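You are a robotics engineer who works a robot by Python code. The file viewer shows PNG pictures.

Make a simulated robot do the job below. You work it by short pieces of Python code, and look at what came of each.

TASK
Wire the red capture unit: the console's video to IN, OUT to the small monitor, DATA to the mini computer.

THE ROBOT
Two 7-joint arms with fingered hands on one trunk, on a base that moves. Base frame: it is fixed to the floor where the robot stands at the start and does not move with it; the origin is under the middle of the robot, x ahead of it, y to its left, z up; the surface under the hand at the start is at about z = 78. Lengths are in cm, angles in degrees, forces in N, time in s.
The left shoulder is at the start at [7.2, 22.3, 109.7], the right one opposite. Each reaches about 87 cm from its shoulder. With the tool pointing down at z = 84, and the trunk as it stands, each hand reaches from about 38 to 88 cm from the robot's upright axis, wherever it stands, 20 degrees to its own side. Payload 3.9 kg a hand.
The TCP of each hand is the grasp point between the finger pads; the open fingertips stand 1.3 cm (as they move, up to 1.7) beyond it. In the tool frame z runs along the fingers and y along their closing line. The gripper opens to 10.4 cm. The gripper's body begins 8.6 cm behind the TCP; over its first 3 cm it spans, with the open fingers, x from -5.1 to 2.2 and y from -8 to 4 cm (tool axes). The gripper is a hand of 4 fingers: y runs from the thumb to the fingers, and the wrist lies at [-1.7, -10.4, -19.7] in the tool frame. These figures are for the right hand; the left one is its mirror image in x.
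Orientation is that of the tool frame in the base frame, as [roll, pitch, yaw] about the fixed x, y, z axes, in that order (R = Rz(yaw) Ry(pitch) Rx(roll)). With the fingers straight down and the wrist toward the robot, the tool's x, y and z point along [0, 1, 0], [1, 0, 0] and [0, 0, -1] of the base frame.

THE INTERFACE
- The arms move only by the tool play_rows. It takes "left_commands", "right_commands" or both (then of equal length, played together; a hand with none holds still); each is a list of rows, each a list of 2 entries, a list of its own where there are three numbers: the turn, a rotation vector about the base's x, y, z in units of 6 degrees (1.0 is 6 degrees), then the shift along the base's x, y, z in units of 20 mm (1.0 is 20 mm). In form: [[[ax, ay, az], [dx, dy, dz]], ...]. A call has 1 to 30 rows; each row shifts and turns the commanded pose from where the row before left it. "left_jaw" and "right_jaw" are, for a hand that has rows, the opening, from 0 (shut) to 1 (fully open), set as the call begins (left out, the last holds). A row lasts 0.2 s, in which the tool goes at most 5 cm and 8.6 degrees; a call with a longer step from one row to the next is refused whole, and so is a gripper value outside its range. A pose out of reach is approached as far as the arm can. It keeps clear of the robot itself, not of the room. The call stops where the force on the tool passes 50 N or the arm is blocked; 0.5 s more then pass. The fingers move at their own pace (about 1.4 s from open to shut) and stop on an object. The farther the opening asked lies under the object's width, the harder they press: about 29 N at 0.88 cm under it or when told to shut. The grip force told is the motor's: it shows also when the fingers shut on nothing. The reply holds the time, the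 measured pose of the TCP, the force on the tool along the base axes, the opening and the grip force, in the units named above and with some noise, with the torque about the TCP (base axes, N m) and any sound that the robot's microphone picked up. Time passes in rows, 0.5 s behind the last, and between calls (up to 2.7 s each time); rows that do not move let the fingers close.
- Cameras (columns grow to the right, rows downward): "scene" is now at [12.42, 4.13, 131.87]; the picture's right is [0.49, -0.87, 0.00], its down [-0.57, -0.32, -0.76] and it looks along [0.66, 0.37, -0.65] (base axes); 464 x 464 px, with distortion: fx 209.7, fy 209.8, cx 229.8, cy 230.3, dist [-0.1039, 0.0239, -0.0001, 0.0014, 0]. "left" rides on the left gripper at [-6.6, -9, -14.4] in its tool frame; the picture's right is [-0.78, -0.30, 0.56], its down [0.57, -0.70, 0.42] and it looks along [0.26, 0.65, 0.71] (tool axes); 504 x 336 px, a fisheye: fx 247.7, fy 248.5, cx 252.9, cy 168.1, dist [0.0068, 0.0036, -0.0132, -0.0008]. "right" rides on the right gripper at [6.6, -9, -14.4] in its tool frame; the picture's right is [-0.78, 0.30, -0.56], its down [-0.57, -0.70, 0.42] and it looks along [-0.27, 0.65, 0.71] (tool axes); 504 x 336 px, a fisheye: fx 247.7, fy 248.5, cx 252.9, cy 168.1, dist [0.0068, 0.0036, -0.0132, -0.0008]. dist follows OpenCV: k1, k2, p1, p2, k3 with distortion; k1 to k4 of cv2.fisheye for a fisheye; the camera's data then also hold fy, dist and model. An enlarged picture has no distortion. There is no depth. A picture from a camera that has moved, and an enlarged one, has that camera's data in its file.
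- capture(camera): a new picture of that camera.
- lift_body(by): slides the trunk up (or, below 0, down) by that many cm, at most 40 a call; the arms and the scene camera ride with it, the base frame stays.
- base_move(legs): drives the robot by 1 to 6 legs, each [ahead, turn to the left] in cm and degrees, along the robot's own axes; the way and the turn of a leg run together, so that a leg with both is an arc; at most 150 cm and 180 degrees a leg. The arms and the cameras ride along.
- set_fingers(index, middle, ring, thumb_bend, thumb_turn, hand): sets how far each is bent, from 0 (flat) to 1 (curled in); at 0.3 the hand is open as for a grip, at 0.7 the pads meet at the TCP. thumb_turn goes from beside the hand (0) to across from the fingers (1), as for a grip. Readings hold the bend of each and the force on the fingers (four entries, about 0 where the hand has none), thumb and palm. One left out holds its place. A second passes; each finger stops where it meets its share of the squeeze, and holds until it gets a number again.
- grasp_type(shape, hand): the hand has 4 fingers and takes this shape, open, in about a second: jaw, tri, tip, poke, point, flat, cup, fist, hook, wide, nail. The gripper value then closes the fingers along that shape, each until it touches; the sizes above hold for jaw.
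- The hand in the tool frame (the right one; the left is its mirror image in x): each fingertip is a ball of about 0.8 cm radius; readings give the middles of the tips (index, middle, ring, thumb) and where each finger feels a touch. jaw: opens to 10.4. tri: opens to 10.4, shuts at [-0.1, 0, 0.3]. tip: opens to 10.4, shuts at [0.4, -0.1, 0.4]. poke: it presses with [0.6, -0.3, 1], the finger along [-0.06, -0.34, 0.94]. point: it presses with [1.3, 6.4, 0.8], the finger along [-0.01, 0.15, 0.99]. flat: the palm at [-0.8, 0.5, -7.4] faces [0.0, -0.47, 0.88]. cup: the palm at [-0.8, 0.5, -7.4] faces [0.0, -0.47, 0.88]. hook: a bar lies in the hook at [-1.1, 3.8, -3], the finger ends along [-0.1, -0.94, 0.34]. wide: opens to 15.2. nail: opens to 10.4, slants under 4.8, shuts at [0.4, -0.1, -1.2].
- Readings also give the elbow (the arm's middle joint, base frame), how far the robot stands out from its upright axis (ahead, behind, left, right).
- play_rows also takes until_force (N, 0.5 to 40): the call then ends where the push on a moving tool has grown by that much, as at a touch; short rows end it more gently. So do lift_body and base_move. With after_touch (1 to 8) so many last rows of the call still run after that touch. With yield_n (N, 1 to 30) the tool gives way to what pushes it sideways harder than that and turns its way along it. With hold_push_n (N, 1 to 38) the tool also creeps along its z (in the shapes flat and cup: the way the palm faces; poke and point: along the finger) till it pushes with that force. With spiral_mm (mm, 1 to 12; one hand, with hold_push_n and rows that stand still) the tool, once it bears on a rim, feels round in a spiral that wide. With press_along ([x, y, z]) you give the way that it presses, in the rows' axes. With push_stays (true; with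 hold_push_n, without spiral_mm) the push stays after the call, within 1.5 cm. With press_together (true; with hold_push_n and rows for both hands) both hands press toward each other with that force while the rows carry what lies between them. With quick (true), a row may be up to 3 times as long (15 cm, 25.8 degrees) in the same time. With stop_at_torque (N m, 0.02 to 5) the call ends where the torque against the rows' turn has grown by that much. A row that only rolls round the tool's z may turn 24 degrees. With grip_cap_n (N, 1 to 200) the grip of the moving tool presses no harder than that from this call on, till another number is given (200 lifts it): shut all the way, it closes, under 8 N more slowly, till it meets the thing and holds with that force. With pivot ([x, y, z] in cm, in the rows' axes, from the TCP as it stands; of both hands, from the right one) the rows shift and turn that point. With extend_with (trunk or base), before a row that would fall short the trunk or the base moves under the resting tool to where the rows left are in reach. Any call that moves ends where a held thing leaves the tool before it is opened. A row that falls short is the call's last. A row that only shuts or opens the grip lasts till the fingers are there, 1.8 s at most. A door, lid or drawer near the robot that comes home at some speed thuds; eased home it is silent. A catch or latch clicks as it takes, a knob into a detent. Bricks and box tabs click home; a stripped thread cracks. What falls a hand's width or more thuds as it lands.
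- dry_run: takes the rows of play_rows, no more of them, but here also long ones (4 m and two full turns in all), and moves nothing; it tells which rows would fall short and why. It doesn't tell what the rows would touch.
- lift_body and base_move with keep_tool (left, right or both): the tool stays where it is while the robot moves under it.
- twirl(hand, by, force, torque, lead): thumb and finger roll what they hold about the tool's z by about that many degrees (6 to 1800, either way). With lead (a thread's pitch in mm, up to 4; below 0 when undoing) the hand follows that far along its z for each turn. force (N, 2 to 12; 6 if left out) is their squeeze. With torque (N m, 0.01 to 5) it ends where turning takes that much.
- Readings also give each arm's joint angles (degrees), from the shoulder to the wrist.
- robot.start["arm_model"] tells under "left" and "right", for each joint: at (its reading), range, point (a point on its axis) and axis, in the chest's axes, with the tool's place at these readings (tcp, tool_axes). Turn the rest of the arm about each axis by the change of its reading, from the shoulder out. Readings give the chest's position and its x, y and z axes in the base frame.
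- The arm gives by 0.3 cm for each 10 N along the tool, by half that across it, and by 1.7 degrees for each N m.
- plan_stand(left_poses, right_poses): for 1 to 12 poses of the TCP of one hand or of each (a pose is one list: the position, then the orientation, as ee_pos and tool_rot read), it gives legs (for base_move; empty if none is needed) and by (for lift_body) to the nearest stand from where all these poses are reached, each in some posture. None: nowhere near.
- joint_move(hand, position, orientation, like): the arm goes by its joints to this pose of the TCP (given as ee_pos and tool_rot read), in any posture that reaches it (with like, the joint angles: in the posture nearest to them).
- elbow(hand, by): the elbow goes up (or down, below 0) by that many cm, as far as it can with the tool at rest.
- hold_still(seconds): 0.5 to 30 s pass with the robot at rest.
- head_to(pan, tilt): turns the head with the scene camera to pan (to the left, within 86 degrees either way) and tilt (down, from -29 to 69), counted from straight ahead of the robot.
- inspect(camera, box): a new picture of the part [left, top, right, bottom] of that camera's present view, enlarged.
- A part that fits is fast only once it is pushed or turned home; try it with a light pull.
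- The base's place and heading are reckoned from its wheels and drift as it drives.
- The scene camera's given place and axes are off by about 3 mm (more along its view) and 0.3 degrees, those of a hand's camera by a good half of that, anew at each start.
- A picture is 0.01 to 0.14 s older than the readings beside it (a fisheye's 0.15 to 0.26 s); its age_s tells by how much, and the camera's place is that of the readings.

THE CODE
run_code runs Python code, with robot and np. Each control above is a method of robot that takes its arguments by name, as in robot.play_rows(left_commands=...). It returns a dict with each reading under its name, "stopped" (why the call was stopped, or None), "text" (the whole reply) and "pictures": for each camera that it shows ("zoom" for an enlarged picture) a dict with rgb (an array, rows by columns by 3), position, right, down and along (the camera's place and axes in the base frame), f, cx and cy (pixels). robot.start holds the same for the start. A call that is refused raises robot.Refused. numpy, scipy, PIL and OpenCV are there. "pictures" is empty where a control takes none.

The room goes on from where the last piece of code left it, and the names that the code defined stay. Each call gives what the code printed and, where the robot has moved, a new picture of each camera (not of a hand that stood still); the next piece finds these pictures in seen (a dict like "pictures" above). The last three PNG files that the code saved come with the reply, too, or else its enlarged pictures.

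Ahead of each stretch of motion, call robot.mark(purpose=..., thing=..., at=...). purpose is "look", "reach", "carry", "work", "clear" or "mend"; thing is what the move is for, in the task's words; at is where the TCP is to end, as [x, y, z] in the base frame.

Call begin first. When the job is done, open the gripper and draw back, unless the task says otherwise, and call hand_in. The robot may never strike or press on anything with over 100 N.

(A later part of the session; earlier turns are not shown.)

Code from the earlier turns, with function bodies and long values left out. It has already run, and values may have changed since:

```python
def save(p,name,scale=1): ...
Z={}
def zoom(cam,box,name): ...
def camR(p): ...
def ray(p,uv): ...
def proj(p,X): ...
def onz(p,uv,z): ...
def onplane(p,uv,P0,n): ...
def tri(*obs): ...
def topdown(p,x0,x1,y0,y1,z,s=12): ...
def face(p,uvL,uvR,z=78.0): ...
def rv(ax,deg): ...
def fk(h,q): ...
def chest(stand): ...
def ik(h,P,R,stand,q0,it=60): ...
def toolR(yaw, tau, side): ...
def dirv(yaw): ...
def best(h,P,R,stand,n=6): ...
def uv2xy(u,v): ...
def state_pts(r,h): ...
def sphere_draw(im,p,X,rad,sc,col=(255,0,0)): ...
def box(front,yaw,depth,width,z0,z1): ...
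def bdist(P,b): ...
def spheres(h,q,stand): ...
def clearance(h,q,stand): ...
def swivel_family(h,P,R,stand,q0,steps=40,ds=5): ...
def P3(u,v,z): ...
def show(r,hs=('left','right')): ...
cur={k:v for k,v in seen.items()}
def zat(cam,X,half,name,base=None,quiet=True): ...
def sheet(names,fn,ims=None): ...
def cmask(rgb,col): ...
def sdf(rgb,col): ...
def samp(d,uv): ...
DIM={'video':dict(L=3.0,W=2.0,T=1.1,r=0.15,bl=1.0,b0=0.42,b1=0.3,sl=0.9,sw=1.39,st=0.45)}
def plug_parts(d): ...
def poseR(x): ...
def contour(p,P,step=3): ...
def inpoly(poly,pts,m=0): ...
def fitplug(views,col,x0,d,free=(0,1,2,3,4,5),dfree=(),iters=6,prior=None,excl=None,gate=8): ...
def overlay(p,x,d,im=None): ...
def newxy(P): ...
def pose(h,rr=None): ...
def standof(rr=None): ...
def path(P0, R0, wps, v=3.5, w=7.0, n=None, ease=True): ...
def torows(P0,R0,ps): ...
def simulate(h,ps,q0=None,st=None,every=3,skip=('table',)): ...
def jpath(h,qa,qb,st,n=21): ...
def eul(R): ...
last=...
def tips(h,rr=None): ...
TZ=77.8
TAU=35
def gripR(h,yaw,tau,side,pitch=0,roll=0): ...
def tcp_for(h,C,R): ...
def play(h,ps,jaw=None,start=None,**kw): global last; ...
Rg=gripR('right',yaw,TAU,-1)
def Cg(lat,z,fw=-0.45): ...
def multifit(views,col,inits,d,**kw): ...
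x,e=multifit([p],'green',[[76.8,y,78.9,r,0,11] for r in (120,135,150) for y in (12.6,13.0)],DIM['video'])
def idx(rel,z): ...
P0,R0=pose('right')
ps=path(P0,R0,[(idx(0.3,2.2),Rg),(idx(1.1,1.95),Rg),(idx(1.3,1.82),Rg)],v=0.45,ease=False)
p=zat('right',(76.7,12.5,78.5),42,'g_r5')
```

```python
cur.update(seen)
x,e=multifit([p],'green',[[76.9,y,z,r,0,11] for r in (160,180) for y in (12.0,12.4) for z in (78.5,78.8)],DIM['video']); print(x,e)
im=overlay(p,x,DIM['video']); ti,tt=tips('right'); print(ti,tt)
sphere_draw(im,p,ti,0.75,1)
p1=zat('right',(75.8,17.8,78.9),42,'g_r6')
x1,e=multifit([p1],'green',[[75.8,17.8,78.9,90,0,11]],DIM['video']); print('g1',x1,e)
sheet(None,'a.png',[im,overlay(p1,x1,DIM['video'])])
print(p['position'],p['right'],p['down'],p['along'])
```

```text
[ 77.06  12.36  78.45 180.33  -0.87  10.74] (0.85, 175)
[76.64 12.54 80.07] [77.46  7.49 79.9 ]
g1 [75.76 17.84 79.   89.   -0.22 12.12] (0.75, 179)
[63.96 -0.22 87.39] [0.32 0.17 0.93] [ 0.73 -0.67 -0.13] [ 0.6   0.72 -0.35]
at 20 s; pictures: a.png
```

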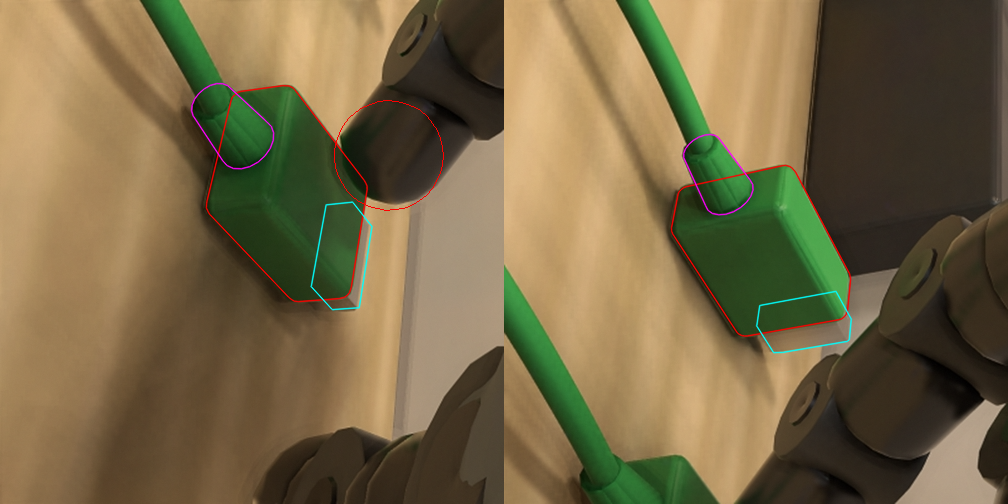

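```python
cur['left']=robot.capture(camera='left')['pictures']['left']
li,lt=tips('left')
a1=zat('left',lt,25,'n1'); a2=zat('left',li,25,'n2'); a3=zat('scene',lt,12,'n3'); a4=zat('scene',li,14,'n4'); a5=zat('right',tt,25,'n5'); a6=zat('right',ti,25,'n6')
ims=[]
for pp,X in ((a1,lt),(a2,li),(a3,lt),(a4,li),(a5,tt),(a6,ti)):
    im=np.array(pp['rgb']).astype(float); im=(255*(im/255)**0.6).astype(np.uint8).copy(); sphere_draw(im,pp,X,0.8,1); ims.append(im)
sheet(None,'a.png',ims[:2]); sheet(None,'b.png',ims[2:4]); sheet(None,'c.png',ims[4:])
print([l for l in last['text'].split('\n') if 'right' in l])
```

```text
['right_ee_pos: [77.22, 10.1, 80.56]', 'right_tool_rot: [170.2, 33.7, 176.0]', 'right_force: [0.5, 0.2, 1.6]', 'right_wrist_torque: [0.1, 0.01, 0.0]', 'right_width: 3.29', 'right_gripper_force: 0.0', 'right_shape: tip', 'right_bend: [0.57, 0.93, 0.95, 0.57, 1.0]', 'right_finger forces: [2.4, 0.0, 0.0, 0.1, 0.1, 0.0]', 'right_fingertips: [[0.9, 2.36, 0.4], [-1.0, -0.33, -4.63], [-2.96, -0.7, -5.36], [0.02, -2.68, 0.33]]', 'right_touch: [[1.33, 2.51, 1.31], -, -, -]', 'right_joint angles: [28.5, 72.9, -43.4, 82.9, 113.1, -22.7, -84.1]', 'right_elbow: [39.48, -18.48, 109.8]', "right joints allow a turn about the tool's z of: [10.0, -230.0]", "stopped in row 4 (right hand): the force on the tool changed by as much as was asked; the commanded pose now lies on the row's line, as far along as the tool got"]
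at 20 s; pictures: a.png, b.png, c.png
```

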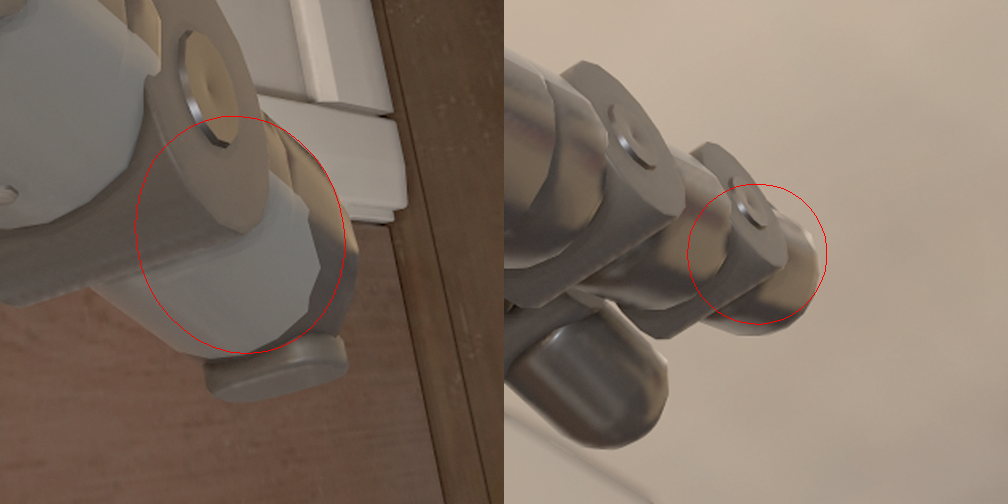

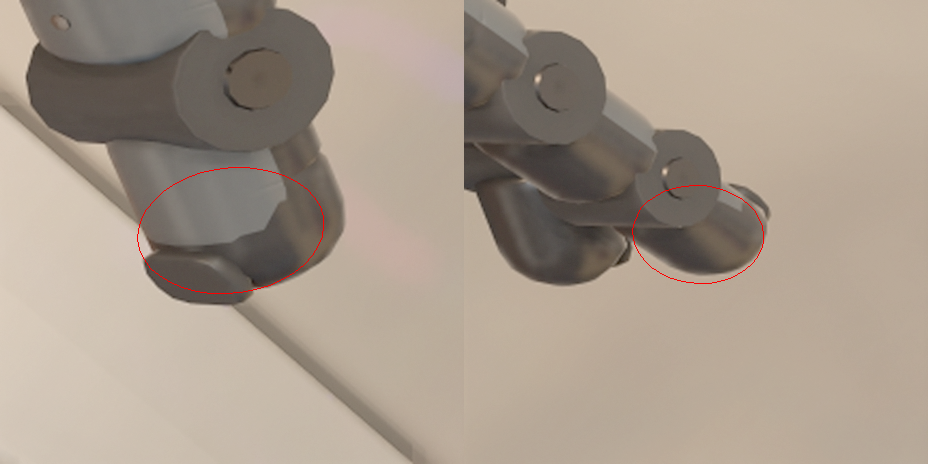

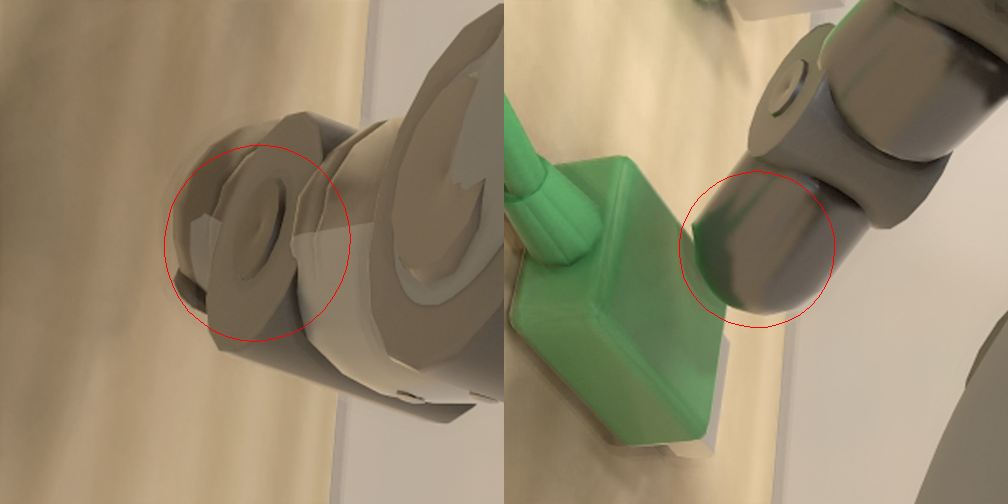

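```python
TZ=78.08
X=np.array([77.06,12.36,78.55]); yaw=10.8; a=dirv(yaw); l=np.cross([0,0,1],a); Rg=gripR('right',yaw,TAU,-1)
P0,R0=pose('right')
robot.mark(purpose='reach',thing='green video cable plug',at=Cg(0,TZ+0.97).round(1).tolist())
ps=path(P0,R0,[(Cg(-1.8,80.3),Rg),(Cg(-0.3,80.25),Rg),(Cg(0,79.9),Rg)],v=0.8,ease=False)
play('right',ps)
def look(cam,X,half,name):
    cur[cam]=robot.capture(camera=cam)['pictures'][cam]; return zat(cam,X,half,name)
p=look('right',X,42,'g_r7')
x,e=multifit([p],'green',[[*X,r,0,11] for r in (150,180)]+[[76.7,13.7,79,90,0,11]],DIM['video']); print(x,e)
sheet(None,'a.png',[np.array(p['rgb']),overlay(p,x,DIM['video'])])
```

```text
t 21.3 stopped None base [-0.66, 13.72, 30.5] chest [-0.92, 13.7, 117.04]
  right pos [76.74, 12.16, 80.23] rot [170.8, 34.0, 175.8] F [0.1, 0.5, -0.7] T [-0.02, 0.01, -0.02] w 3.33 g 0.1
    q [32.0, 73.0, -49.7, 85.5, 105.9, -18.2, -74.8] tips [[0.9, 2.36, 0.4], [-1.0, -0.33, -4.63], [-2.96, -0.7, -5.36], [0.02, -2.68, 0.33]] ff [0.0, 0.0, 0.0, 0.1, 0.0, 0.1]
  > right joints allow a turn about the tool's z of: [0.0, -230.0]
[76.85 13.87 78.95 89.59 -0.45 10.09] (0.64, 163)
at 21 s; pictures: scene, right, a.png
```

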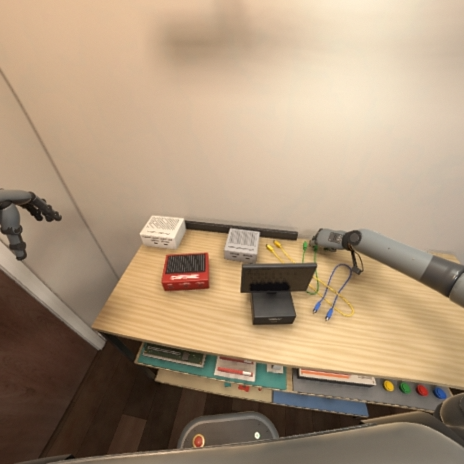

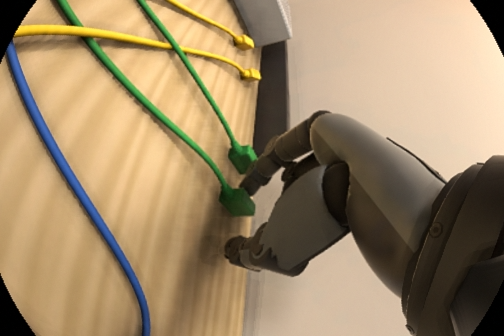

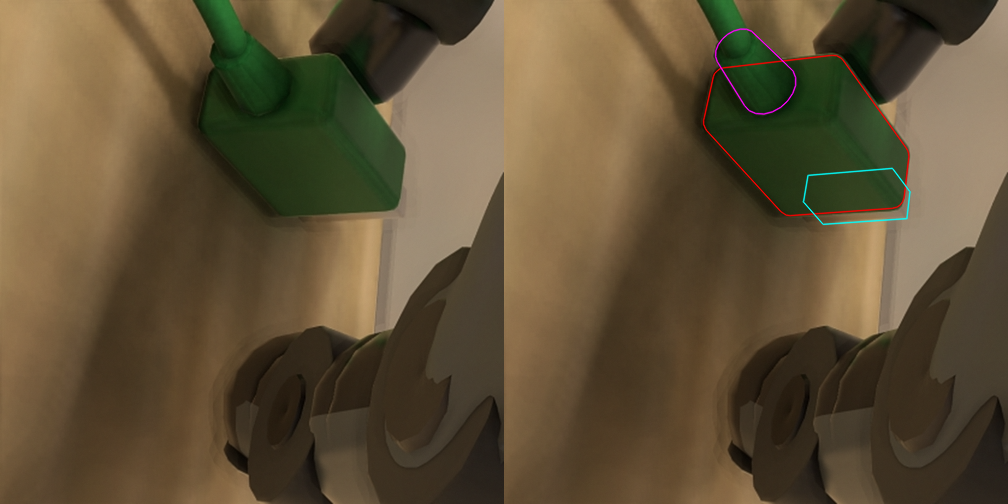

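```python
cur.update(seen)
P,R=pose('right')
p=zat('right',P+R@np.array([0.5,1.5,-3]),62,'f1'); 
p2=zat('right',P+R@np.array([0.5,-3.5,-3]),62,'f2')
p3=zat('scene',P+R@np.array([-1,0,-4]),22,'f3')
g=lambda pp:(255*(np.array(pp['rgb'])/255.)**0.6).astype(np.uint8)
sheet(None,'a.png',[g(p),g(p2)]); sheet(None,'b.png',[g(p3)])
```

```text
at 21 s; pictures: a.png, b.png
```

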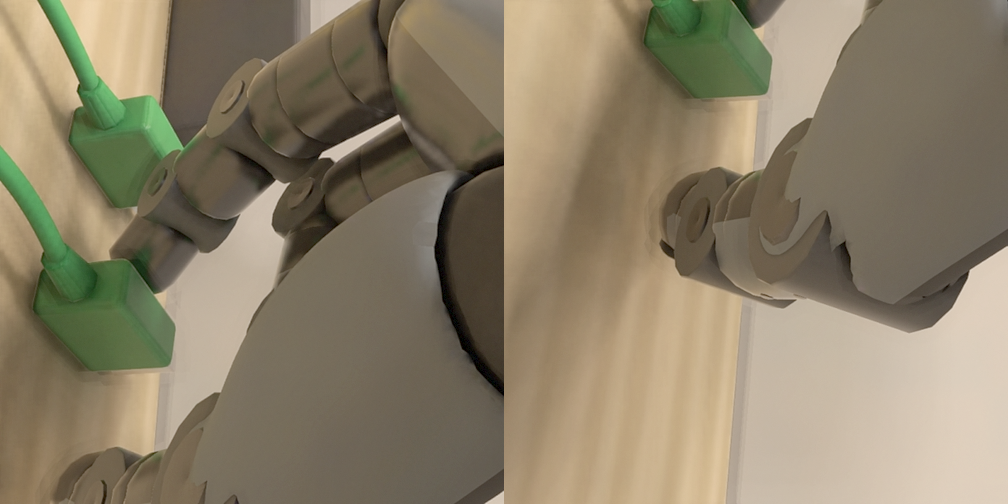

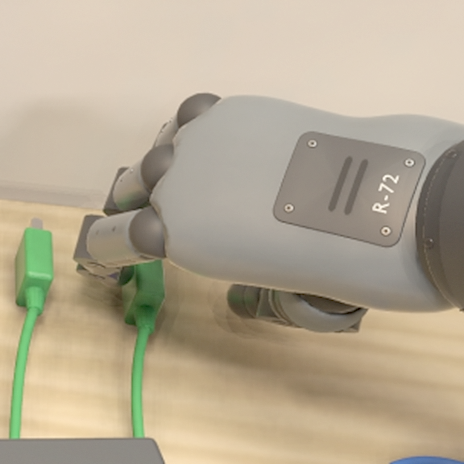

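```python
ex=R[:,0]
tl=lambda X:(R.T@(X-P))
for nm,pp,uv,xp in [('DIP',p,(159,180),1.85),('PIP',p,(233,96),2.1),('mPIP',p,(302,193),-0.1),('tIP',p2,(699-504,220),1.1),('tMCP',p2,(783-504,212),1.3)]:
    print(nm,tl(onplane(pp,uv,P+ex*xp,ex)))
for nm,uv,xp in [('iMCP',(148,232),1.3),('mMCP',(160,165),-1.1),('rMCP',(198,113),-3.6),('iPIP',(95,238),1.15),('mPIP',(126,188),-1.1)]:
    o,d=ray(p3,uv); print(nm,'ray in tool',tl(o+d*np.dot(P+ex*xp-o,ex)/np.dot(d,ex)),R.T@d)
```

```text
DIP [ 1.85  2.99 -1.42]
PIP [ 2.1   3.37 -3.93]
mPIP [-0.1   3.02 -3.42]
tIP [ 1.1  -3.6  -2.23]
tMCP [ 1.3  -4.17 -5.1 ]
iMCP ray in tool [ 1.3   3.31 -8.17] [-0.26 -0.16  0.95]
mMCP ray in tool [-1.1   3.77 -8.37] [-0.29 -0.16  0.94]
rMCP ray in tool [-3.6   3.09 -7.79] [-0.31 -0.16  0.94]
iPIP ray in tool [ 1.15  4.27 -4.1 ] [-0.25 -0.15  0.96]
mPIP ray in tool [-1.1   3.88 -4.08] [-0.27 -0.15  0.95]
at 21 s; pictures: none, as the robot has not moved
```

```python
def handcaps(w):
    k=(w-3.3)/2.3
    A=lambda v,dv:np.array(v)+k*np.array(dv)
    it=A((0.9,2.36,0.4),(0.13,1.1,0)); iD=A((0.95,3.0,-1.4),(0.1,0.85,-0.1)); iP=A((1.1,3.5,-3.9),(0.05,0.45,-0.15)); iM=np.array((1.3,2.7,-7.7))
    tt_=A((0.02,-2.68,0.33),(0,-1.2,0)); tI=A((0.05,-3.6,-2.2),(0,-0.9,-0.1)); tM=A((0.1,-4.1,-5.1),(0,-0.55,-0.1)); tC=np.array((0,-3,-9.5))
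    C=[(it,iD,0.82,'idx3'),(iD,iP,0.98,'idx2'),(iP,iM,1.08,'idx1'),(tt_,tI,0.85,'th3'),(tI,tM,1.1,'th2'),(tM+[0,0.1,-1],tC,1.7,'th1'),
       ((-1.1,3,-7.9),(-1.1,3.1,-3.5),1.08,'mid1'),((-1.1,3.1,-3.5),(-1.1,0.6,-3),1.0,'mid2'),((-1.1,0.6,-3),(-1,-0.33,-4.6),0.85,'mid3'),
       ((-3.6,2.5,-7.4),(-3.4,2.5,-3.5),1.08,'ring1'),((-3.4,2.5,-3.5),(-3.1,0.1,-3.5),1.0,'ring2'),
       ((0.6,2,-8.3),(0,-4,-12),1.8,'palmA'),((-3.3,2,-8.1),(-3,-4,-12),1.8,'palmB'),((-1.7,-5,-12.5),(-1.7,-10.4,-19.7),3.8,'flange'),((6.8,-9.6,-15.1),(1,-7,-15),1.7,'cam')]
    Pp=[];Rr=[];N=[]
    for a_,b_,r_,n_ in C:
        for t in np.linspace(0,1,6): Pp.append(np.array(a_)*(1-t)+np.array(b_)*t); Rr.append(r_); N.append(n_)
    return np.array(Pp),np.array(Rr),N
def handworld(h,Pt,Rt,w):
    Q,r_,N=handcaps(w); Q=Q*np.array([1 if h=='right' else -1,1,1]); return Q@Rt.T+Pt,r_,N
def hhdist(A,B):
    D=np.linalg.norm(A[0][:,None]-B[0][None],axis=2)-A[1][:,None]-B[1][None]; i,j=np.unravel_index(D.argmin(),D.shape); return round(float(D[i,j]),2),A[2][i],B[2][j]
# plug frame = world here: axis +x, flat
out=[]
for tg in (0,10,20,35,55):
  for ag in (-1.0,0.9):
    for tr in (10,20,35,45):
      for ar in (-0.2,-0.6):
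        Rgv=rv([1,0,0],90)@gripR('right',0,tg,-1); Pg=tcp_for('right',[ag,0,0],Rgv)
        Rr_=gripR('left',0,tr,1); Pr=tcp_for('left',[ar,0,0],Rr_)
        d=min(hhdist(handworld('right',Pg,Rgv,wg),handworld('left',Pr,Rr_,wr)) for wg,wr in ((1,3.2),(1,2),(2.2,2)))
        out.append((d,tg,ag,tr,ar))
for o in sorted(out,reverse=True)[:30]: print(o)
```

```text
((0.92, 'idx2', 'idx3'), 0, 0.9, 45, -0.6)
((0.64, 'idx2', 'idx3'), 0, 0.9, 45, -0.2)
((0.55, 'idx2', 'mid1'), 10, 0.9, 45, -0.6)
((0.46, 'idx2', 'mid1'), 0, 0.9, 35, -0.6)
((0.41, 'mid1', 'idx2'), 55, -1.0, 10, -0.2)
((0.21, 'idx2', 'mid1'), 10, 0.9, 45, -0.2)
((0.14, 'idx2', 'mid1'), 0, 0.9, 35, -0.2)
((0.04, 'mid1', 'idx2'), 55, -1.0, 10, -0.6)
((0.01, 'idx2', 'mid1'), 10, 0.9, 35, -0.6)
((-0.06, 'idx1', 'mid1'), 20, 0.9, 45, -0.6)
((-0.17, 'mid1', 'idx2'), 55, -1.0, 20, -0.2)
((-0.26, 'idx2', 'mid1'), 10, 0.9, 35, -0.2)
((-0.3, 'idx1', 'mid1'), 20, 0.9, 45, -0.2)
((-0.39, 'idx2', 'mid1'), 0, 0.9, 20, -0.6)
((-0.4, 'idx2', 'mid1'), 20, 0.9, 35, -0.6)
((-0.49, 'idx2', 'idx2'), 0, -1.0, 45, -0.6)
((-0.5, 'mid1', 'idx2'), 55, -1.0, 20, -0.6)
((-0.57, 'idx2', 'mid1'), 20, 0.9, 35, -0.2)
((-0.57, 'idx2', 'mid1'), 0, 0.9, 20, -0.2)
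((-0.6, 'mid1', 'idx2'), 35, -1.0, 10, -0.2)
((-0.62, 'idx2', 'mid1'), 10, 0.9, 20, -0.6)
((-0.66, 'idx2', 'mid1'), 10, 0.9, 20, -0.2)
((-0.72, 'idx2', 'idx2'), 0, -1.0, 45, -0.2)
((-0.76, 'idx2', 'idx2'), 10, -1.0, 45, -0.6)
((-0.77, 'idx2', 'mid1'), 10, 0.9, 10, -0.6)
((-0.78, 'mid1', 'idx2'), 35, -1.0, 10, -0.6)
((-0.8, 'idx2', 'mid1'), 0, 0.9, 10, -0.2)
((-0.8, 'idx1', 'idx2'), 20, 0.9, 20, -0.6)
((-0.82, 'idx2', 'mid1'), 0, 0.9, 10, -0.6)
((-0.82, 'idx2', 'idx2'), 0, -1.0, 35, -0.6)
at 21 s; pictures: none, as the robot has not moved
```

```python
X=np.array([76.7,13.7,79.08]); yaw=10.3; a=dirv(yaw); l=np.cross([0,0,1],a); Rg=gripR('right',yaw,TAU,-1)
P0,R0=pose('right')
robot.mark(purpose='reach',thing='green video cable plug',at=Cg(0,TZ+1.25,-0.2).round(1).tolist())
play('right',path(P0,R0,[(Cg(-0.35,TZ+1.25,-0.2),Rg)],v=0.6,ease=False))
P0,R0=pose('right'); Pt=Cg(-0.05,TZ+1.25,-0.2)
play('right',[(Pt,Rg)]*4,jaw=0.0,grip_cap_n=16); print(last['right_touch'])
p=look('right',X,42,'g_r8'); save(p,'a.png')
```

```text
t 22.5 stopped None base [-0.66, 13.72, 30.5] chest [-0.93, 13.71, 117.04]
  right pos [76.8, 13.38, 80.0] rot [170.4, 33.8, 175.3] F [-0.2, -0.4, -0.7] T [0.02, -0.03, -0.02] w 3.33 g 0.1
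    q [33.6, 71.9, -52.0, 85.2, 102.9, -16.8, -71.1] tips [[0.9, 2.36, 0.4], [-1.0, -0.33, -4.63], [-2.96, -0.7, -5.36], [0.02, -2.68, 0.33]] ff [0.0, 0.0, 0.0, 0.0, 0.1, 0.1]
  > right joints allow a turn about the tool's z of: [0.0, -230.0]
t 23.8 stopped None base [-0.66, 13.72, 30.5] chest [-0.95, 13.71, 117.04]
  right pos [76.66, 13.79, 79.78] rot [170.2, 33.7, 175.2] F [-0.1, 0.2, -0.9] T [0.0, 0.01, 0.02] w 0.04 g 16.0
    q [34.0, 71.8, -52.8, 85.6, 101.8, -16.1, -69.8] tips [[0.67, 0.84, 0.52], [-1.0, -0.33, -4.63], [-2.96, -0.7, -5.36], [-0.12, -1.4, 0.48]] ff [3.7, 0.0, 0.1, 0.0, 3.7, 0.1]
  > right joints allow a turn about the tool's z of: [0.0, -230.0]
[[0.52, 0.34, 0.54], None, None, [0.19, -0.81, 0.43]]
at 24 s; pictures: scene, right, a.png
```

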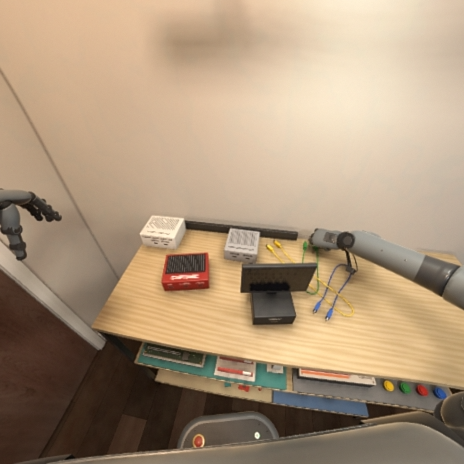

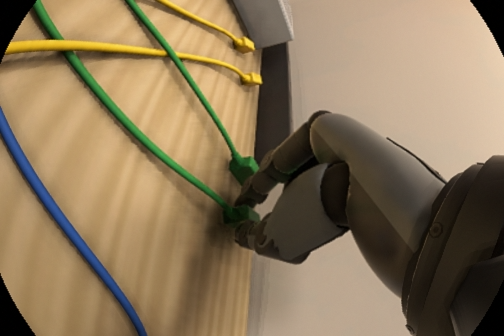

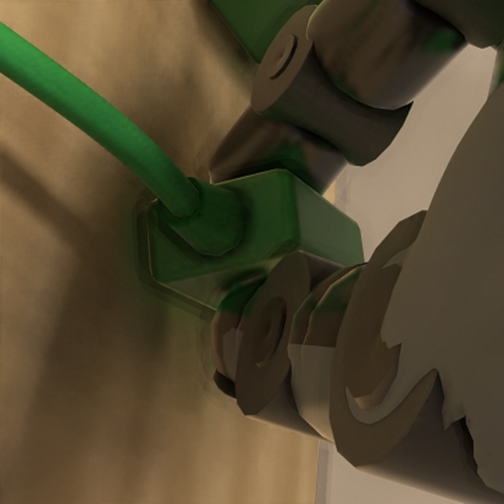

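```python
P0,R0=pose('right')
robot.mark(purpose='carry',thing='green video cable',at=[68,8,106])
ps=path(P0,R0,[(P0+[-0.5,-0.3,4],None),((72,10,94),None),((68,8,106),R0)],v=2.2)
simulate('right',ps,every=6)
play('right',ps,jaw=0.0,grip_cap_n=200); print(last['right_touch'])
cur['scene']=robot.capture(camera='scene')['pictures']['scene']
save(zat('scene',(63,12,88),65,'s1'),'a.png',1.5)
```

```text
0 [76.6 13.8 80.5] [ 34  72 -52  86 101 -17 -69] err 0.0 m 57 [(3.7, 'wall', 'curl'), (4.6, 'bar', 'curl')]
6 [72.9 10.7 91.8] [ 30  93 -45 107 102 -18 -56] err 0.0 m 37 [(8.1, 'wall', 'curl'), (13.7, 'screen', 'fore')]
12 [ 68.7   8.2 103.7] [ 30 116 -36 117 130 -21 -65] err 0.0 m 26 [(12.9, 'wall', 'curl'), (16.1, 'screen', 'palm')]
14 [ 68.   8. 106.] [ 37 118 -41 119 132 -23 -65] err 0.0 m 25 [(13.6, 'wall', 'curl'), (17.3, 'screen', 'palm')]
t 27.7 stopped None base [-0.66, 13.72, 30.5] chest [-1.06, 13.6, 116.71]
  right pos [67.88, 7.86, 106.11] rot [170.3, 33.8, 175.2] F [-0.3, -0.3, -0.3] T [0.03, 0.01, 0.03] w 0.0 g 28.9
    q [38.8, 118.9, -42.2, 119.0, 131.6, -23.5, -64.8] tips [[0.67, 0.84, 0.52], [-1.07, -0.22, -5.68], [-3.01, -0.37, -6.42], [0.05, -1.19, 0.16]] ff [33.5, 0.0, 0.1, 0.0, 33.4, 0.0]
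  > right joints allow a turn about the tool's z of: [10.0, -170.0]
[[0.59, 0.42, 0.4], None, None, [0.15, -0.58, 0.29]]
at 28 s; pictures: scene, right, a.png
```

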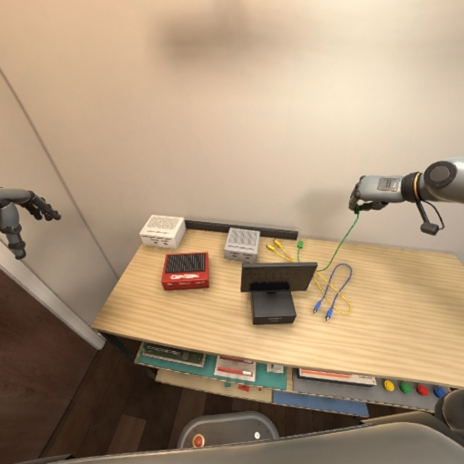

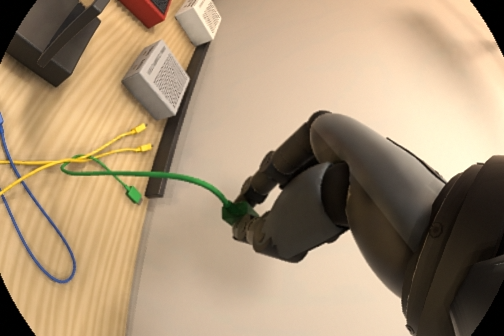

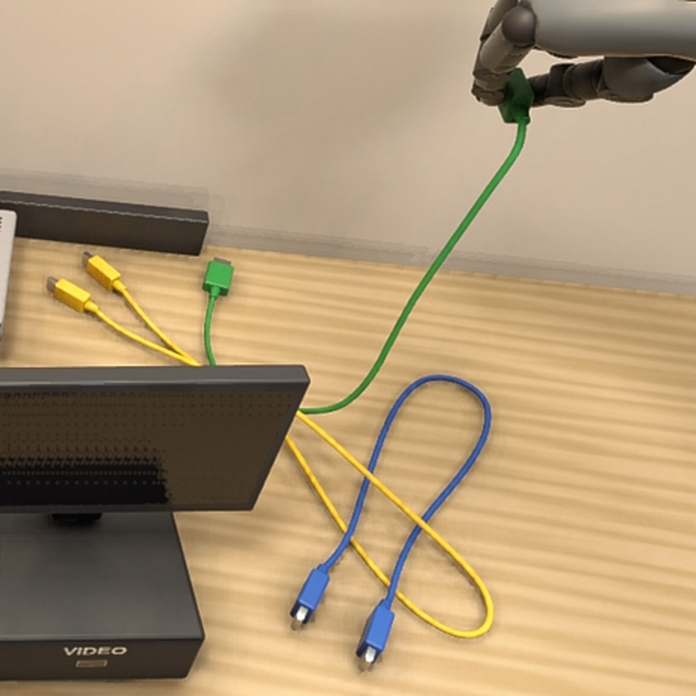

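```python
cur.update(seen)
p=zat('right',(65,16,80),60,'k1'); save(p,'a.png',1.6)
P,R=pose('right')
p=zat('right',P,42,'k2'); p3=zat('scene',P,25,'k3'); sheet(None,'b.png',[g(p),np.array(p3['rgb'])])
```

```text
at 28 s; pictures: a.png, b.png
```

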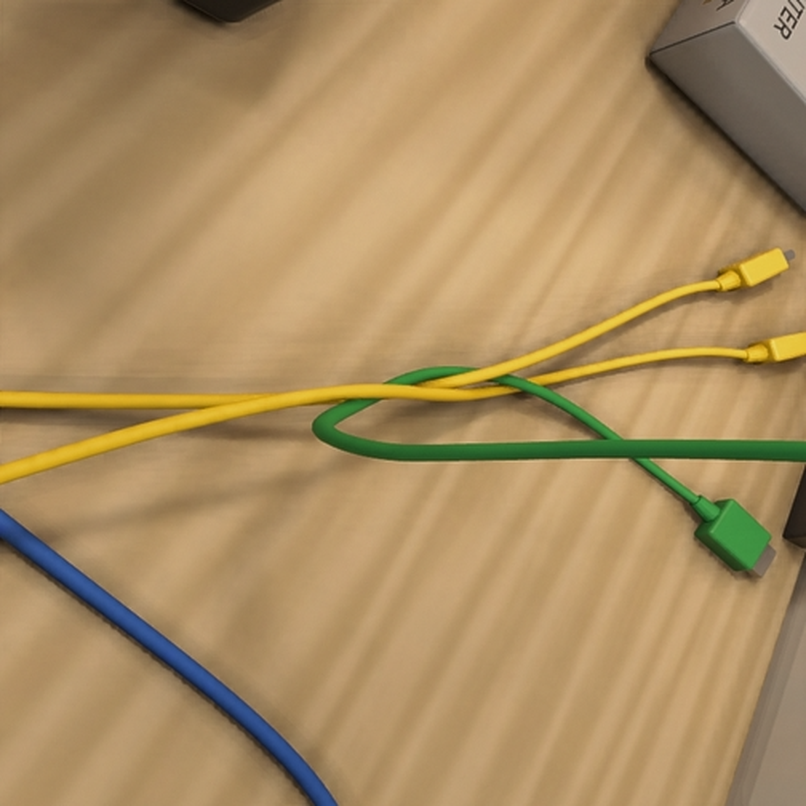

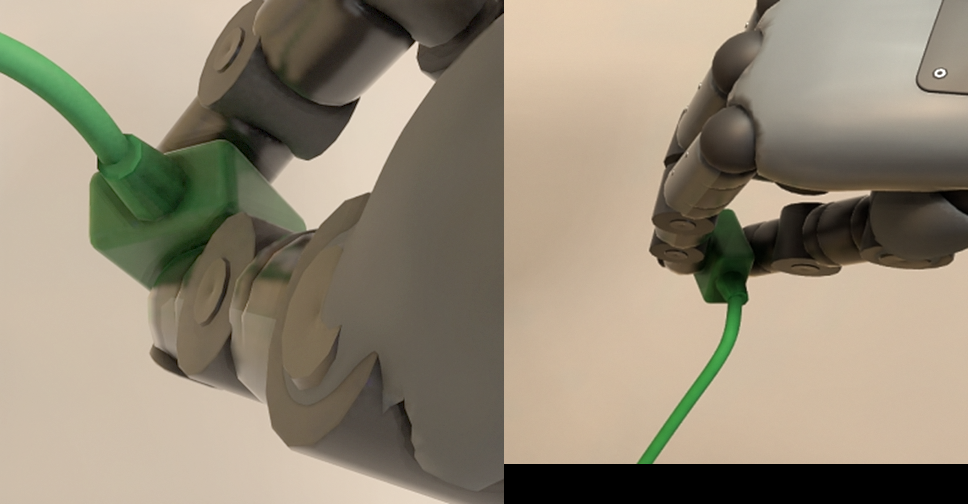

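```python
P0,R0=pose('right')
robot.mark(purpose='carry',thing='green video cable',at=[62,28,120])
R1=rv([0,0,1],12)@R0
ps=path(P0,R0,[((66,17,114),None),((62,28,120),R1)],v=2.0)
simulate('right',ps,every=4)
print(robot.dry_run(right_commands=torows(P0,R0,ps))['text'])
play('right',ps)
cur['scene']=robot.capture(camera='scene')['pictures']['scene']
save(zat('scene',(63,18,92),75,'s1'),'a.png',1.5)
```

```text
0 [ 67.8   8.3 106.6] [ 41 118 -44 119 129 -25 -63] err 0.0 m 25 [(13.7, 'wall', 'curl'), (17.5, 'screen', 'palm')]
4 [ 66.8  13.6 111.4] [ 48 112 -39 119 118 -33 -49] err 0.0 m 24 [(13.2, 'wall', 'curl'), (19.9, 'screen', 'thumb')]
8 [ 65.2  19.7 115.8] [ 53 100 -34 118 106 -44 -38] err 0.0 m 26 [(13.0, 'wall', 'curl'), (21.9, 'screen', 'thumb')]
12 [ 62.8  26.2 119.2] [ 62  87 -35 116  97 -53 -31] err 0.0 m 28 [(13.5, 'wall', 'curl'), (24.8, 'screen', 'thumb')]
14 [ 62.  28. 120.] [ 65  83 -35 115  95 -56 -29] err 0.0 m 28 [(13.8, 'wall', 'curl'), (25.6, 'screen', 'thumb')]
every row is in reach
right fingertips at the last pose, as now bent (base frame): [[61.5, 28.9, 119.2], [59.9, 26.6, 125.1], [61.2, 26.5, 126.7], [62.4, 27.1, 119.5]]
t 31.2 stopped None base [-0.66, 13.72, 30.5] chest [-1.02, 13.64, 117.19]
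  right pos [61.89, 28.07, 119.85] rot [170.6, 34.0, -173.0] F [0.0, -0.7, -0.2] T [-0.02, 0.02, 0.01] w 0.0 g 29.2
    q [63.0, 83.2, -34.3, 116.1, 93.4, -55.4, -27.9] tips [[0.67, 0.84, 0.52], [-1.07, -0.22, -5.68], [-3.01, -0.37, -6.42], [0.03, -1.06, 0.32]] ff [31.3, 0.1, 0.0, 0.0, 31.3, 0.0]
  > right joints allow a turn about the tool's z of: [170.0, -170.0]
at 33 s; pictures: scene, right, a.png
```

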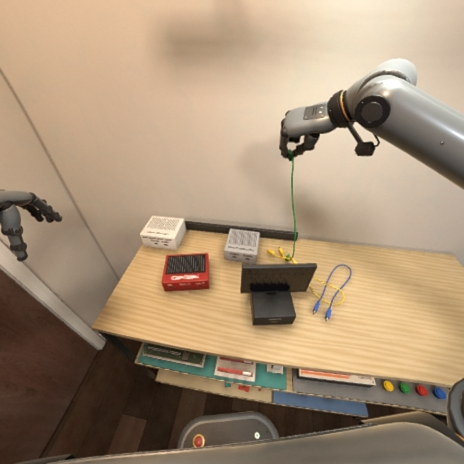

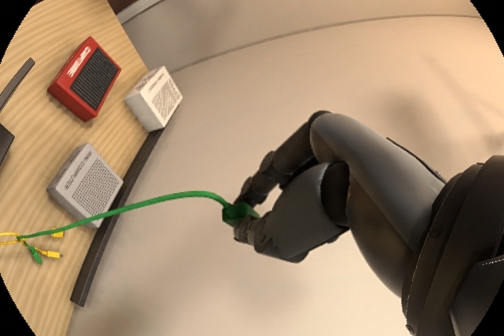

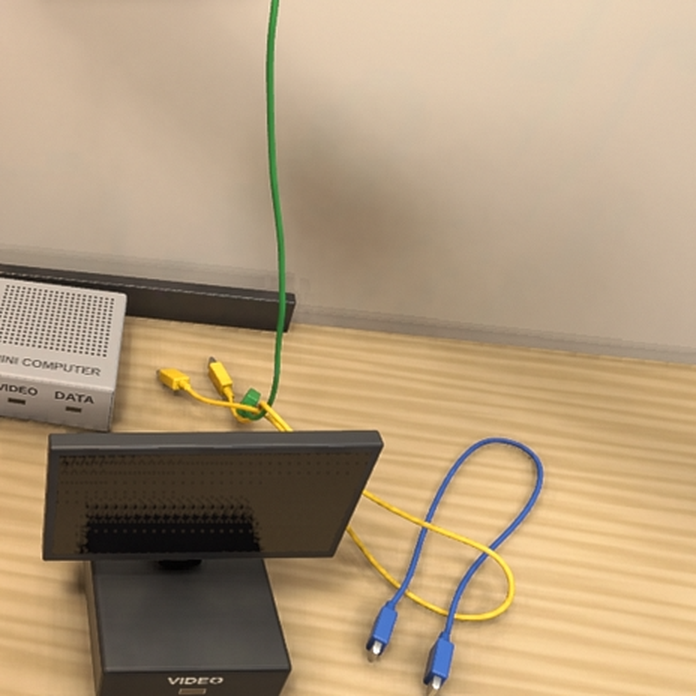

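```python
cur.update(seen)
r_=robot.inspect(camera='right',box=[0,205,80,285]); p=r_['pictures']['zoom']
r_=robot.inspect(camera='scene',box=[262,232,312,282]); p2=r_['pictures']['zoom']
sheet(None,'a.png',[np.array(p['rgb']),np.array(p2['rgb'])])
```

```text
at 34 s; pictures: a.png
```

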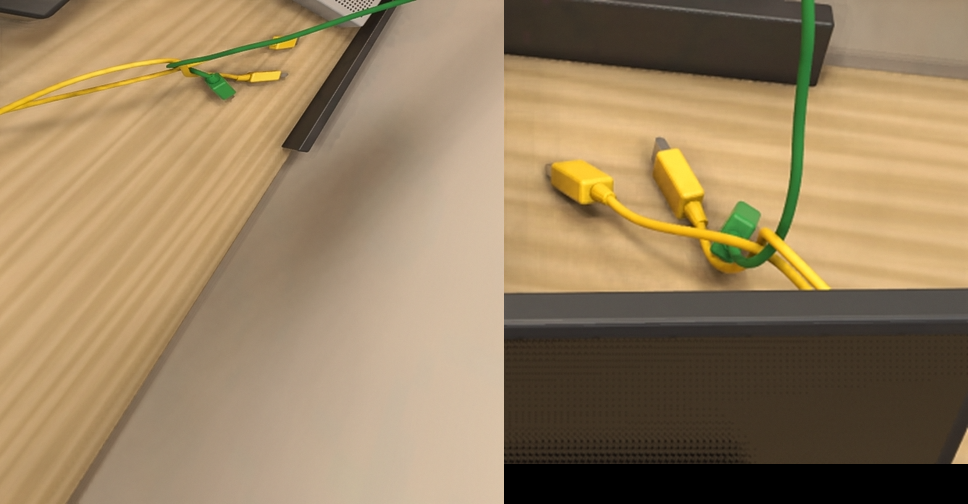

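```python
P0,R0=pose('right')
robot.mark(purpose='carry',thing='green video cable',at=[59,30,131])
ps=path(P0,R0,[((59,30,131),R0)],v=1.4)
simulate('right',ps,every=8)
play('right',ps)
cur['scene']=robot.capture(camera='scene')['pictures']['scene']
save(zat('scene',(63,18,90),60,'s1'),'a.png',1.5)
```

```text
0 [ 61.8  28.1 120.3] [ 64  83 -34 116  93 -56 -28] err 0.0 m 28 [(14.0, 'wall', 'curl'), (25.8, 'screen', 'thumb')]
8 [ 59.3  29.8 129.7] [ 78  76 -34 109  95 -69 -24] err 0.0 m 35 [(15.8, 'wall', 'curl'), (31.1, 'screen', 'upper')]
10 [ 59.  30. 131.] [ 81  75 -34 107  96 -71 -24] err 0.0 m 36 [(16.1, 'wall', 'curl'), (31.1, 'screen', 'upper')]
t 36.0 stopped None base [-0.66, 13.72, 30.5] chest [-1.02, 13.64, 117.19]
  right pos [59.29, 30.05, 131.0] rot [170.6, 34.0, -173.0] F [-0.2, -1.0, -0.8] T [0.01, -0.01, 0.02] w 0.06 g 28.5
    q [79.9, 74.7, -33.1, 107.1, 95.2, -71.0, -23.9] tips [[0.67, 0.71, 0.41], [-1.07, -0.22, -5.68], [-3.01, -0.37, -6.42], [-0.05, -1.18, 0.35]] ff [30.5, 0.0, 0.0, 0.1, 30.6, 0.1]
  > right joints allow a turn about the tool's z of: [180.0, -150.0]
at 37 s; pictures: scene, right, a.png
```

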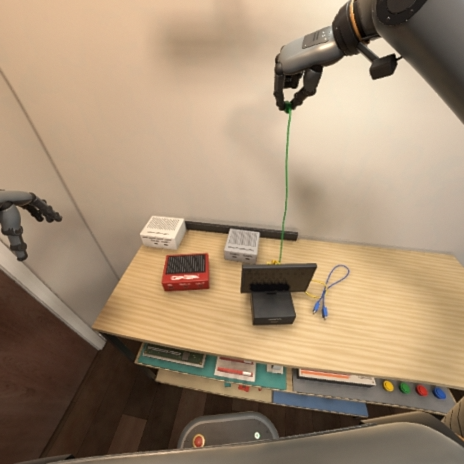

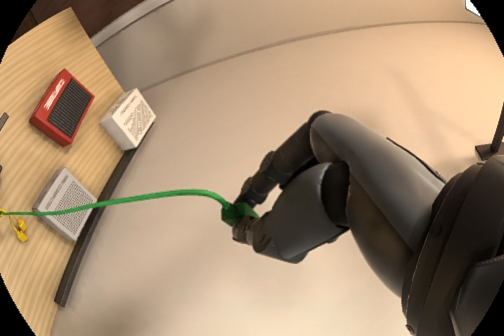

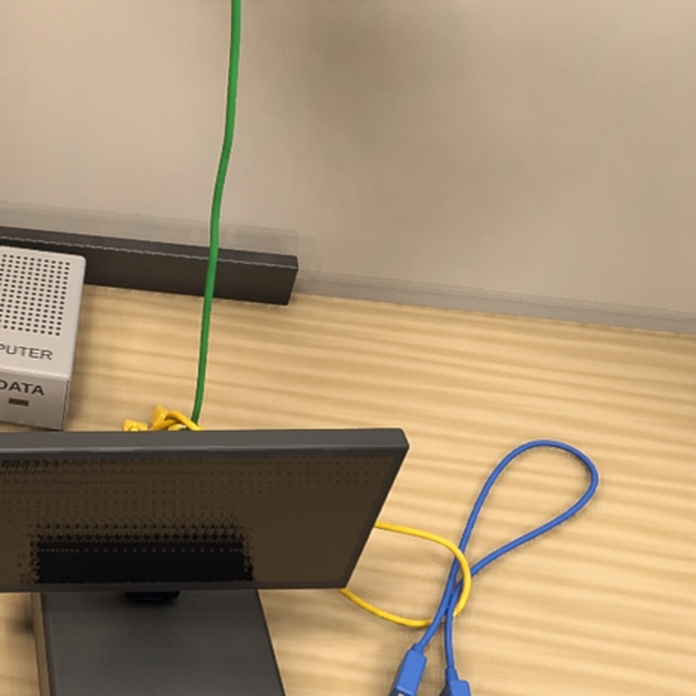

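```python
cur.update(seen)
p=robot.inspect(camera='right',box=[0,190,60,250])['pictures']['zoom']
p2=robot.inspect(camera='scene',box=[262,245,292,275])['pictures']['zoom']
sheet(None,'a.png',[np.array(p['rgb']),np.array(p2['rgb'])])
cur['left']=robot.capture(camera='left')['pictures']['left']; save(cur['left'],'b.png',1.5)
Z['sn_r']=p; Z['sn_s']=p2
```

```text
at 37 s; pictures: a.png, b.png
```

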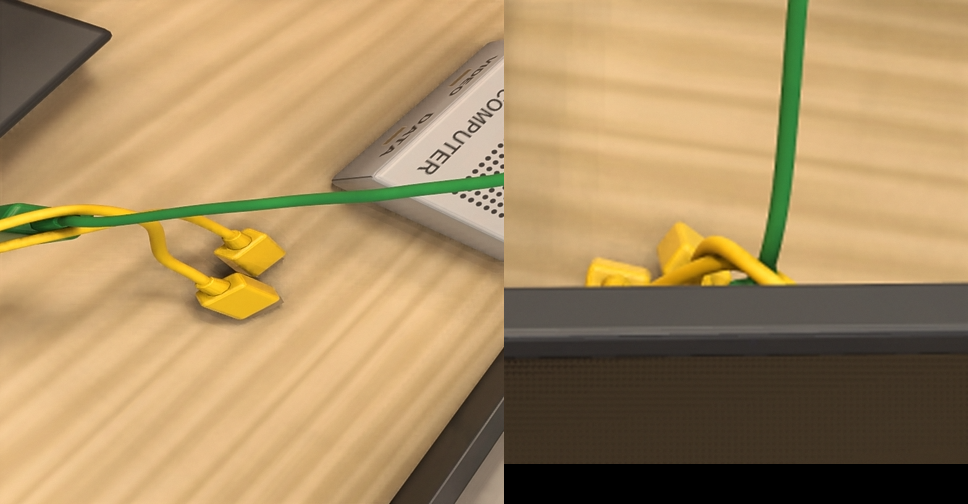

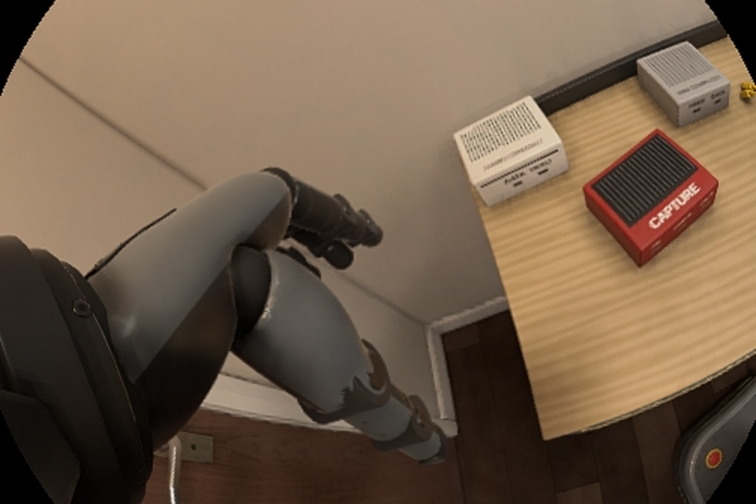

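```python
print('snag',tri((Z['sn_r'],(60,222)),(Z['sn_s'],(262,280))))
for uv in [(98,350),(40,440)]:
    Q=onz(cur['scene'],uv,0); print('door floor',Q)
Ut=dirv(17.1); Vt=dirv(107.1)
print(onz(cur['scene'],(98,350),0)@Vt, 'table corner',onz(cur['scene'],(91,328),TZ))
last=robot.hold_still(seconds=0.5) if False else last
P0,R0=pose('left'); RL=gripR('left',20,TAU,1)
ps=path(P0,R0,[((30,68,101),RL)],v=3,w=7.5)
simulate('left',ps,every=4)
print(robot.dry_run(left_commands=torows(P0,R0,ps))['text'])
```

```text
snag (array([53.7 , 23.75, 89.46]), [0.07, 0.07])
door floor [ 11.75 113.25   0.  ]
door floor [-30.95 104.75   0.  ]
104.79178894771911 table corner [14.61 67.87 78.08]
0 [ 20.5  70.4 110.1] [  2  70  26 132  71 -92  29] err 0.0 m 12 [(34.8, 'cap', 'curl'), (36.7, 'con', 'curl')]
4 [ 23.3  69.7 107.5] [ -7  71  27 132  76 -72   4] err 0.0 m 11 [(31.0, 'cap', 'curl'), (33.0, 'con', 'curl')]
8 [ 26.2  68.9 104.6] [ -6  69  22 128  88 -63 -31] err 0.0 m 16 [(27.0, 'cap', 'curl'), (29.6, 'con', 'curl')]
12 [ 29.2  68.2 101.8] [  2  65  15 119 101 -67 -68] err 0.0 m 24 [(23.1, 'cap', 'curl'), (26.4, 'con', 'curl')]
14 [ 30.  68. 101.] [  5  64  12 116 103 -70 -77] err 0.0 m 27 [(22.1, 'cap', 'curl'), (25.6, 'con', 'curl')]
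every row is in reach
left fingertips at the last pose, as now bent (base frame): [[32.2, 62.3, 100.9], [33.9, 63.4, 102.1], [35.3, 64.4, 103.7], [27.1, 73.1, 100.1]]
at 37 s; pictures: scene
```

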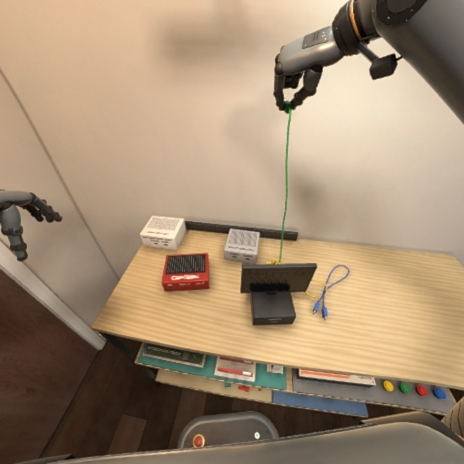

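```python
robot.mark(purpose='look',thing='snag of the green and yellow cables',at=[35,60,100])
last=robot.grasp_type(shape='tip',hand='left')
P0,R0=pose('left')
ps=path(P0,R0,[((35,60,100),RL)],v=3,w=7.5)
play('left',ps,jaw=0.35)
p=look('left',(54.5,24,86),45,'sn_l'); save(p,'a.png',1.6)
```

```text
t 41.4 stopped None base [-0.66, 13.72, 30.4] chest [-1.02, 13.63, 117.19]
  left pos [34.93, 60.01, 100.05] rot [170.4, -33.8, 35.2] F [-0.4, 0.7, 0.6] T [-0.01, 0.04, 0.0] w 3.6 g 0.1
    q [10.9, 53.1, 2.3, 125.7, 85.6, -69.0, -63.5] tips [[-0.9, 2.61, 0.39], [1.07, -0.34, -4.6], [3.02, -0.75, -5.41], [0.03, -2.66, 0.34]] ff [0.0, 0.0, 0.0, 0.0, 0.0, 0.0]
  > left joints allow a turn about the tool's z of: [170.0, -120.0]
at 42 s; pictures: scene, left, a.png
```

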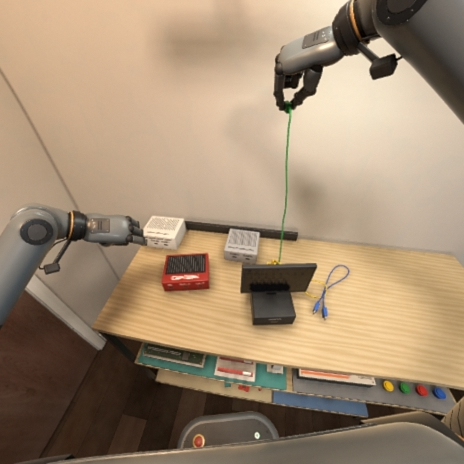

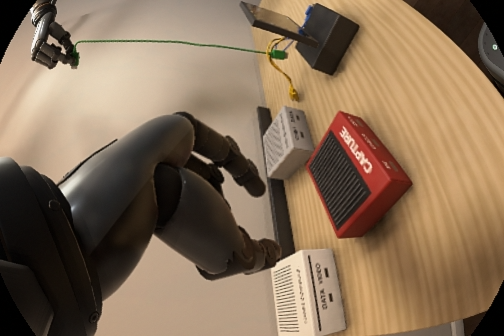

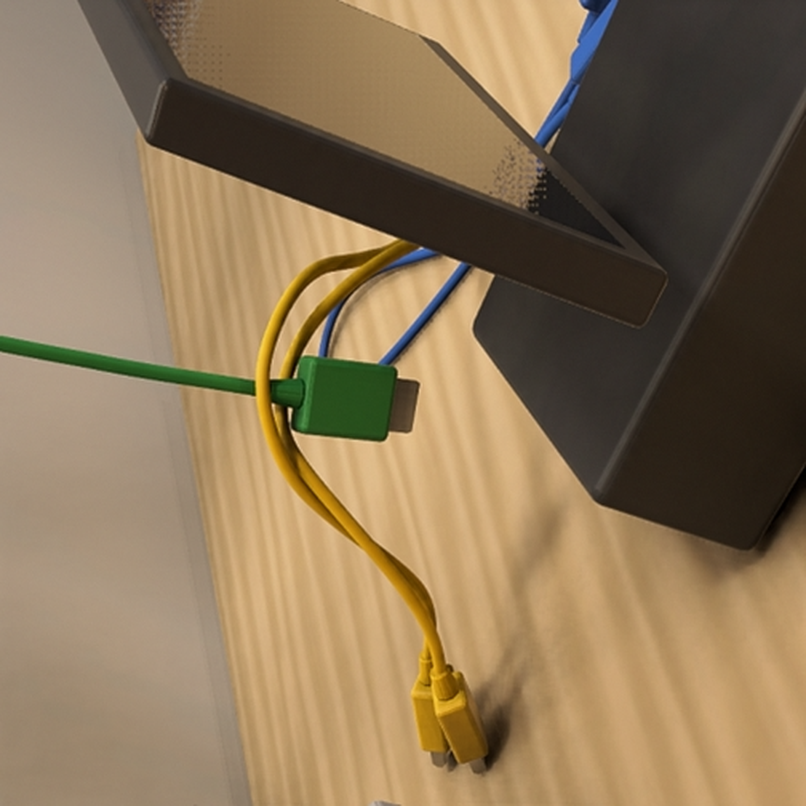

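```python
P0,R0=pose('right')
robot.mark(purpose='mend',thing='green cable snagged on the yellow one',at=[66,2,118])
R1=rv([0,0,1],-14)@R0
ps=path(P0,R0,[((62.5,28,121),None),((64,18,118.5),None),((66,2,117),R1)],v=1.8)
simulate('right',ps,every=5)
play('right',ps)
p=look('left',(56,22,81),45,'sn_l'); p2=look('right',(57,18,80),60,'sn_r'); sheet(None,'a.png',[np.array(p['rgb']),np.array(p2['rgb'])])
```

```text
0 [ 59.5  30.  130.4] [ 79  75 -34 107  95 -70 -24] err 0.0 m 36 [(15.6, 'wall', 'curl'), (30.9, 'screen', 'upper')]
5 [ 61.9  28.8 122.5] [ 68  80 -35 114  90 -60 -23] err 0.0 m 29 [(13.5, 'wall', 'curl'), (27.9, 'screen', 'thumb')]
10 [ 63.6  21.4 119. ] [ 53  96 -29 120  98 -50 -28] err 0.0 m 24 [(14.0, 'wall', 'curl'), (24.0, 'screen', 'thumb')]
15 [ 64.7  12.7 117.8] [ 45 119 -29 120 124 -37 -47] err 0.0 m 23 [(15.4, 'wall', 'curl'), (24.0, 'screen', 'thumb')]
20 [ 65.8   3.9 117. ] [ 69 127 -58 119 134 -40 -62] err 0.0 m 20 [(16.9, 'wall', 'curl'), (25.8, 'screen', 'curl')]
22 [ 66.   2. 117.] [ 78 128 -67 118 133 -42 -63] err 0.0 m 19 [(17.2, 'wall', 'curl'), (26.6, 'screen', 'curl')]
t 46.4 stopped None base [-0.66, 13.72, 30.4] chest [-1.09, 13.6, 117.05]
  right pos [65.87, 1.86, 116.92] rot [170.3, 33.6, 173.0] F [-0.5, 0.1, 0.3] T [0.0, -0.02, 0.0] w 0.06 g 28.7
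    q [56.2, 131.1, -48.2, 115.4, 145.7, -39.7, -70.2] tips [[0.67, 0.71, 0.41], [-1.07, -0.22, -5.68], [-3.01, -0.37, -6.42], [0.0, -1.18, 0.35]] ff [30.9, 0.0, 0.0, 0.1, 30.8, 0.0]
  > right joints allow a turn about the tool's z of: [30.0, -160.0]
at 47 s; pictures: scene, right, a.png
```

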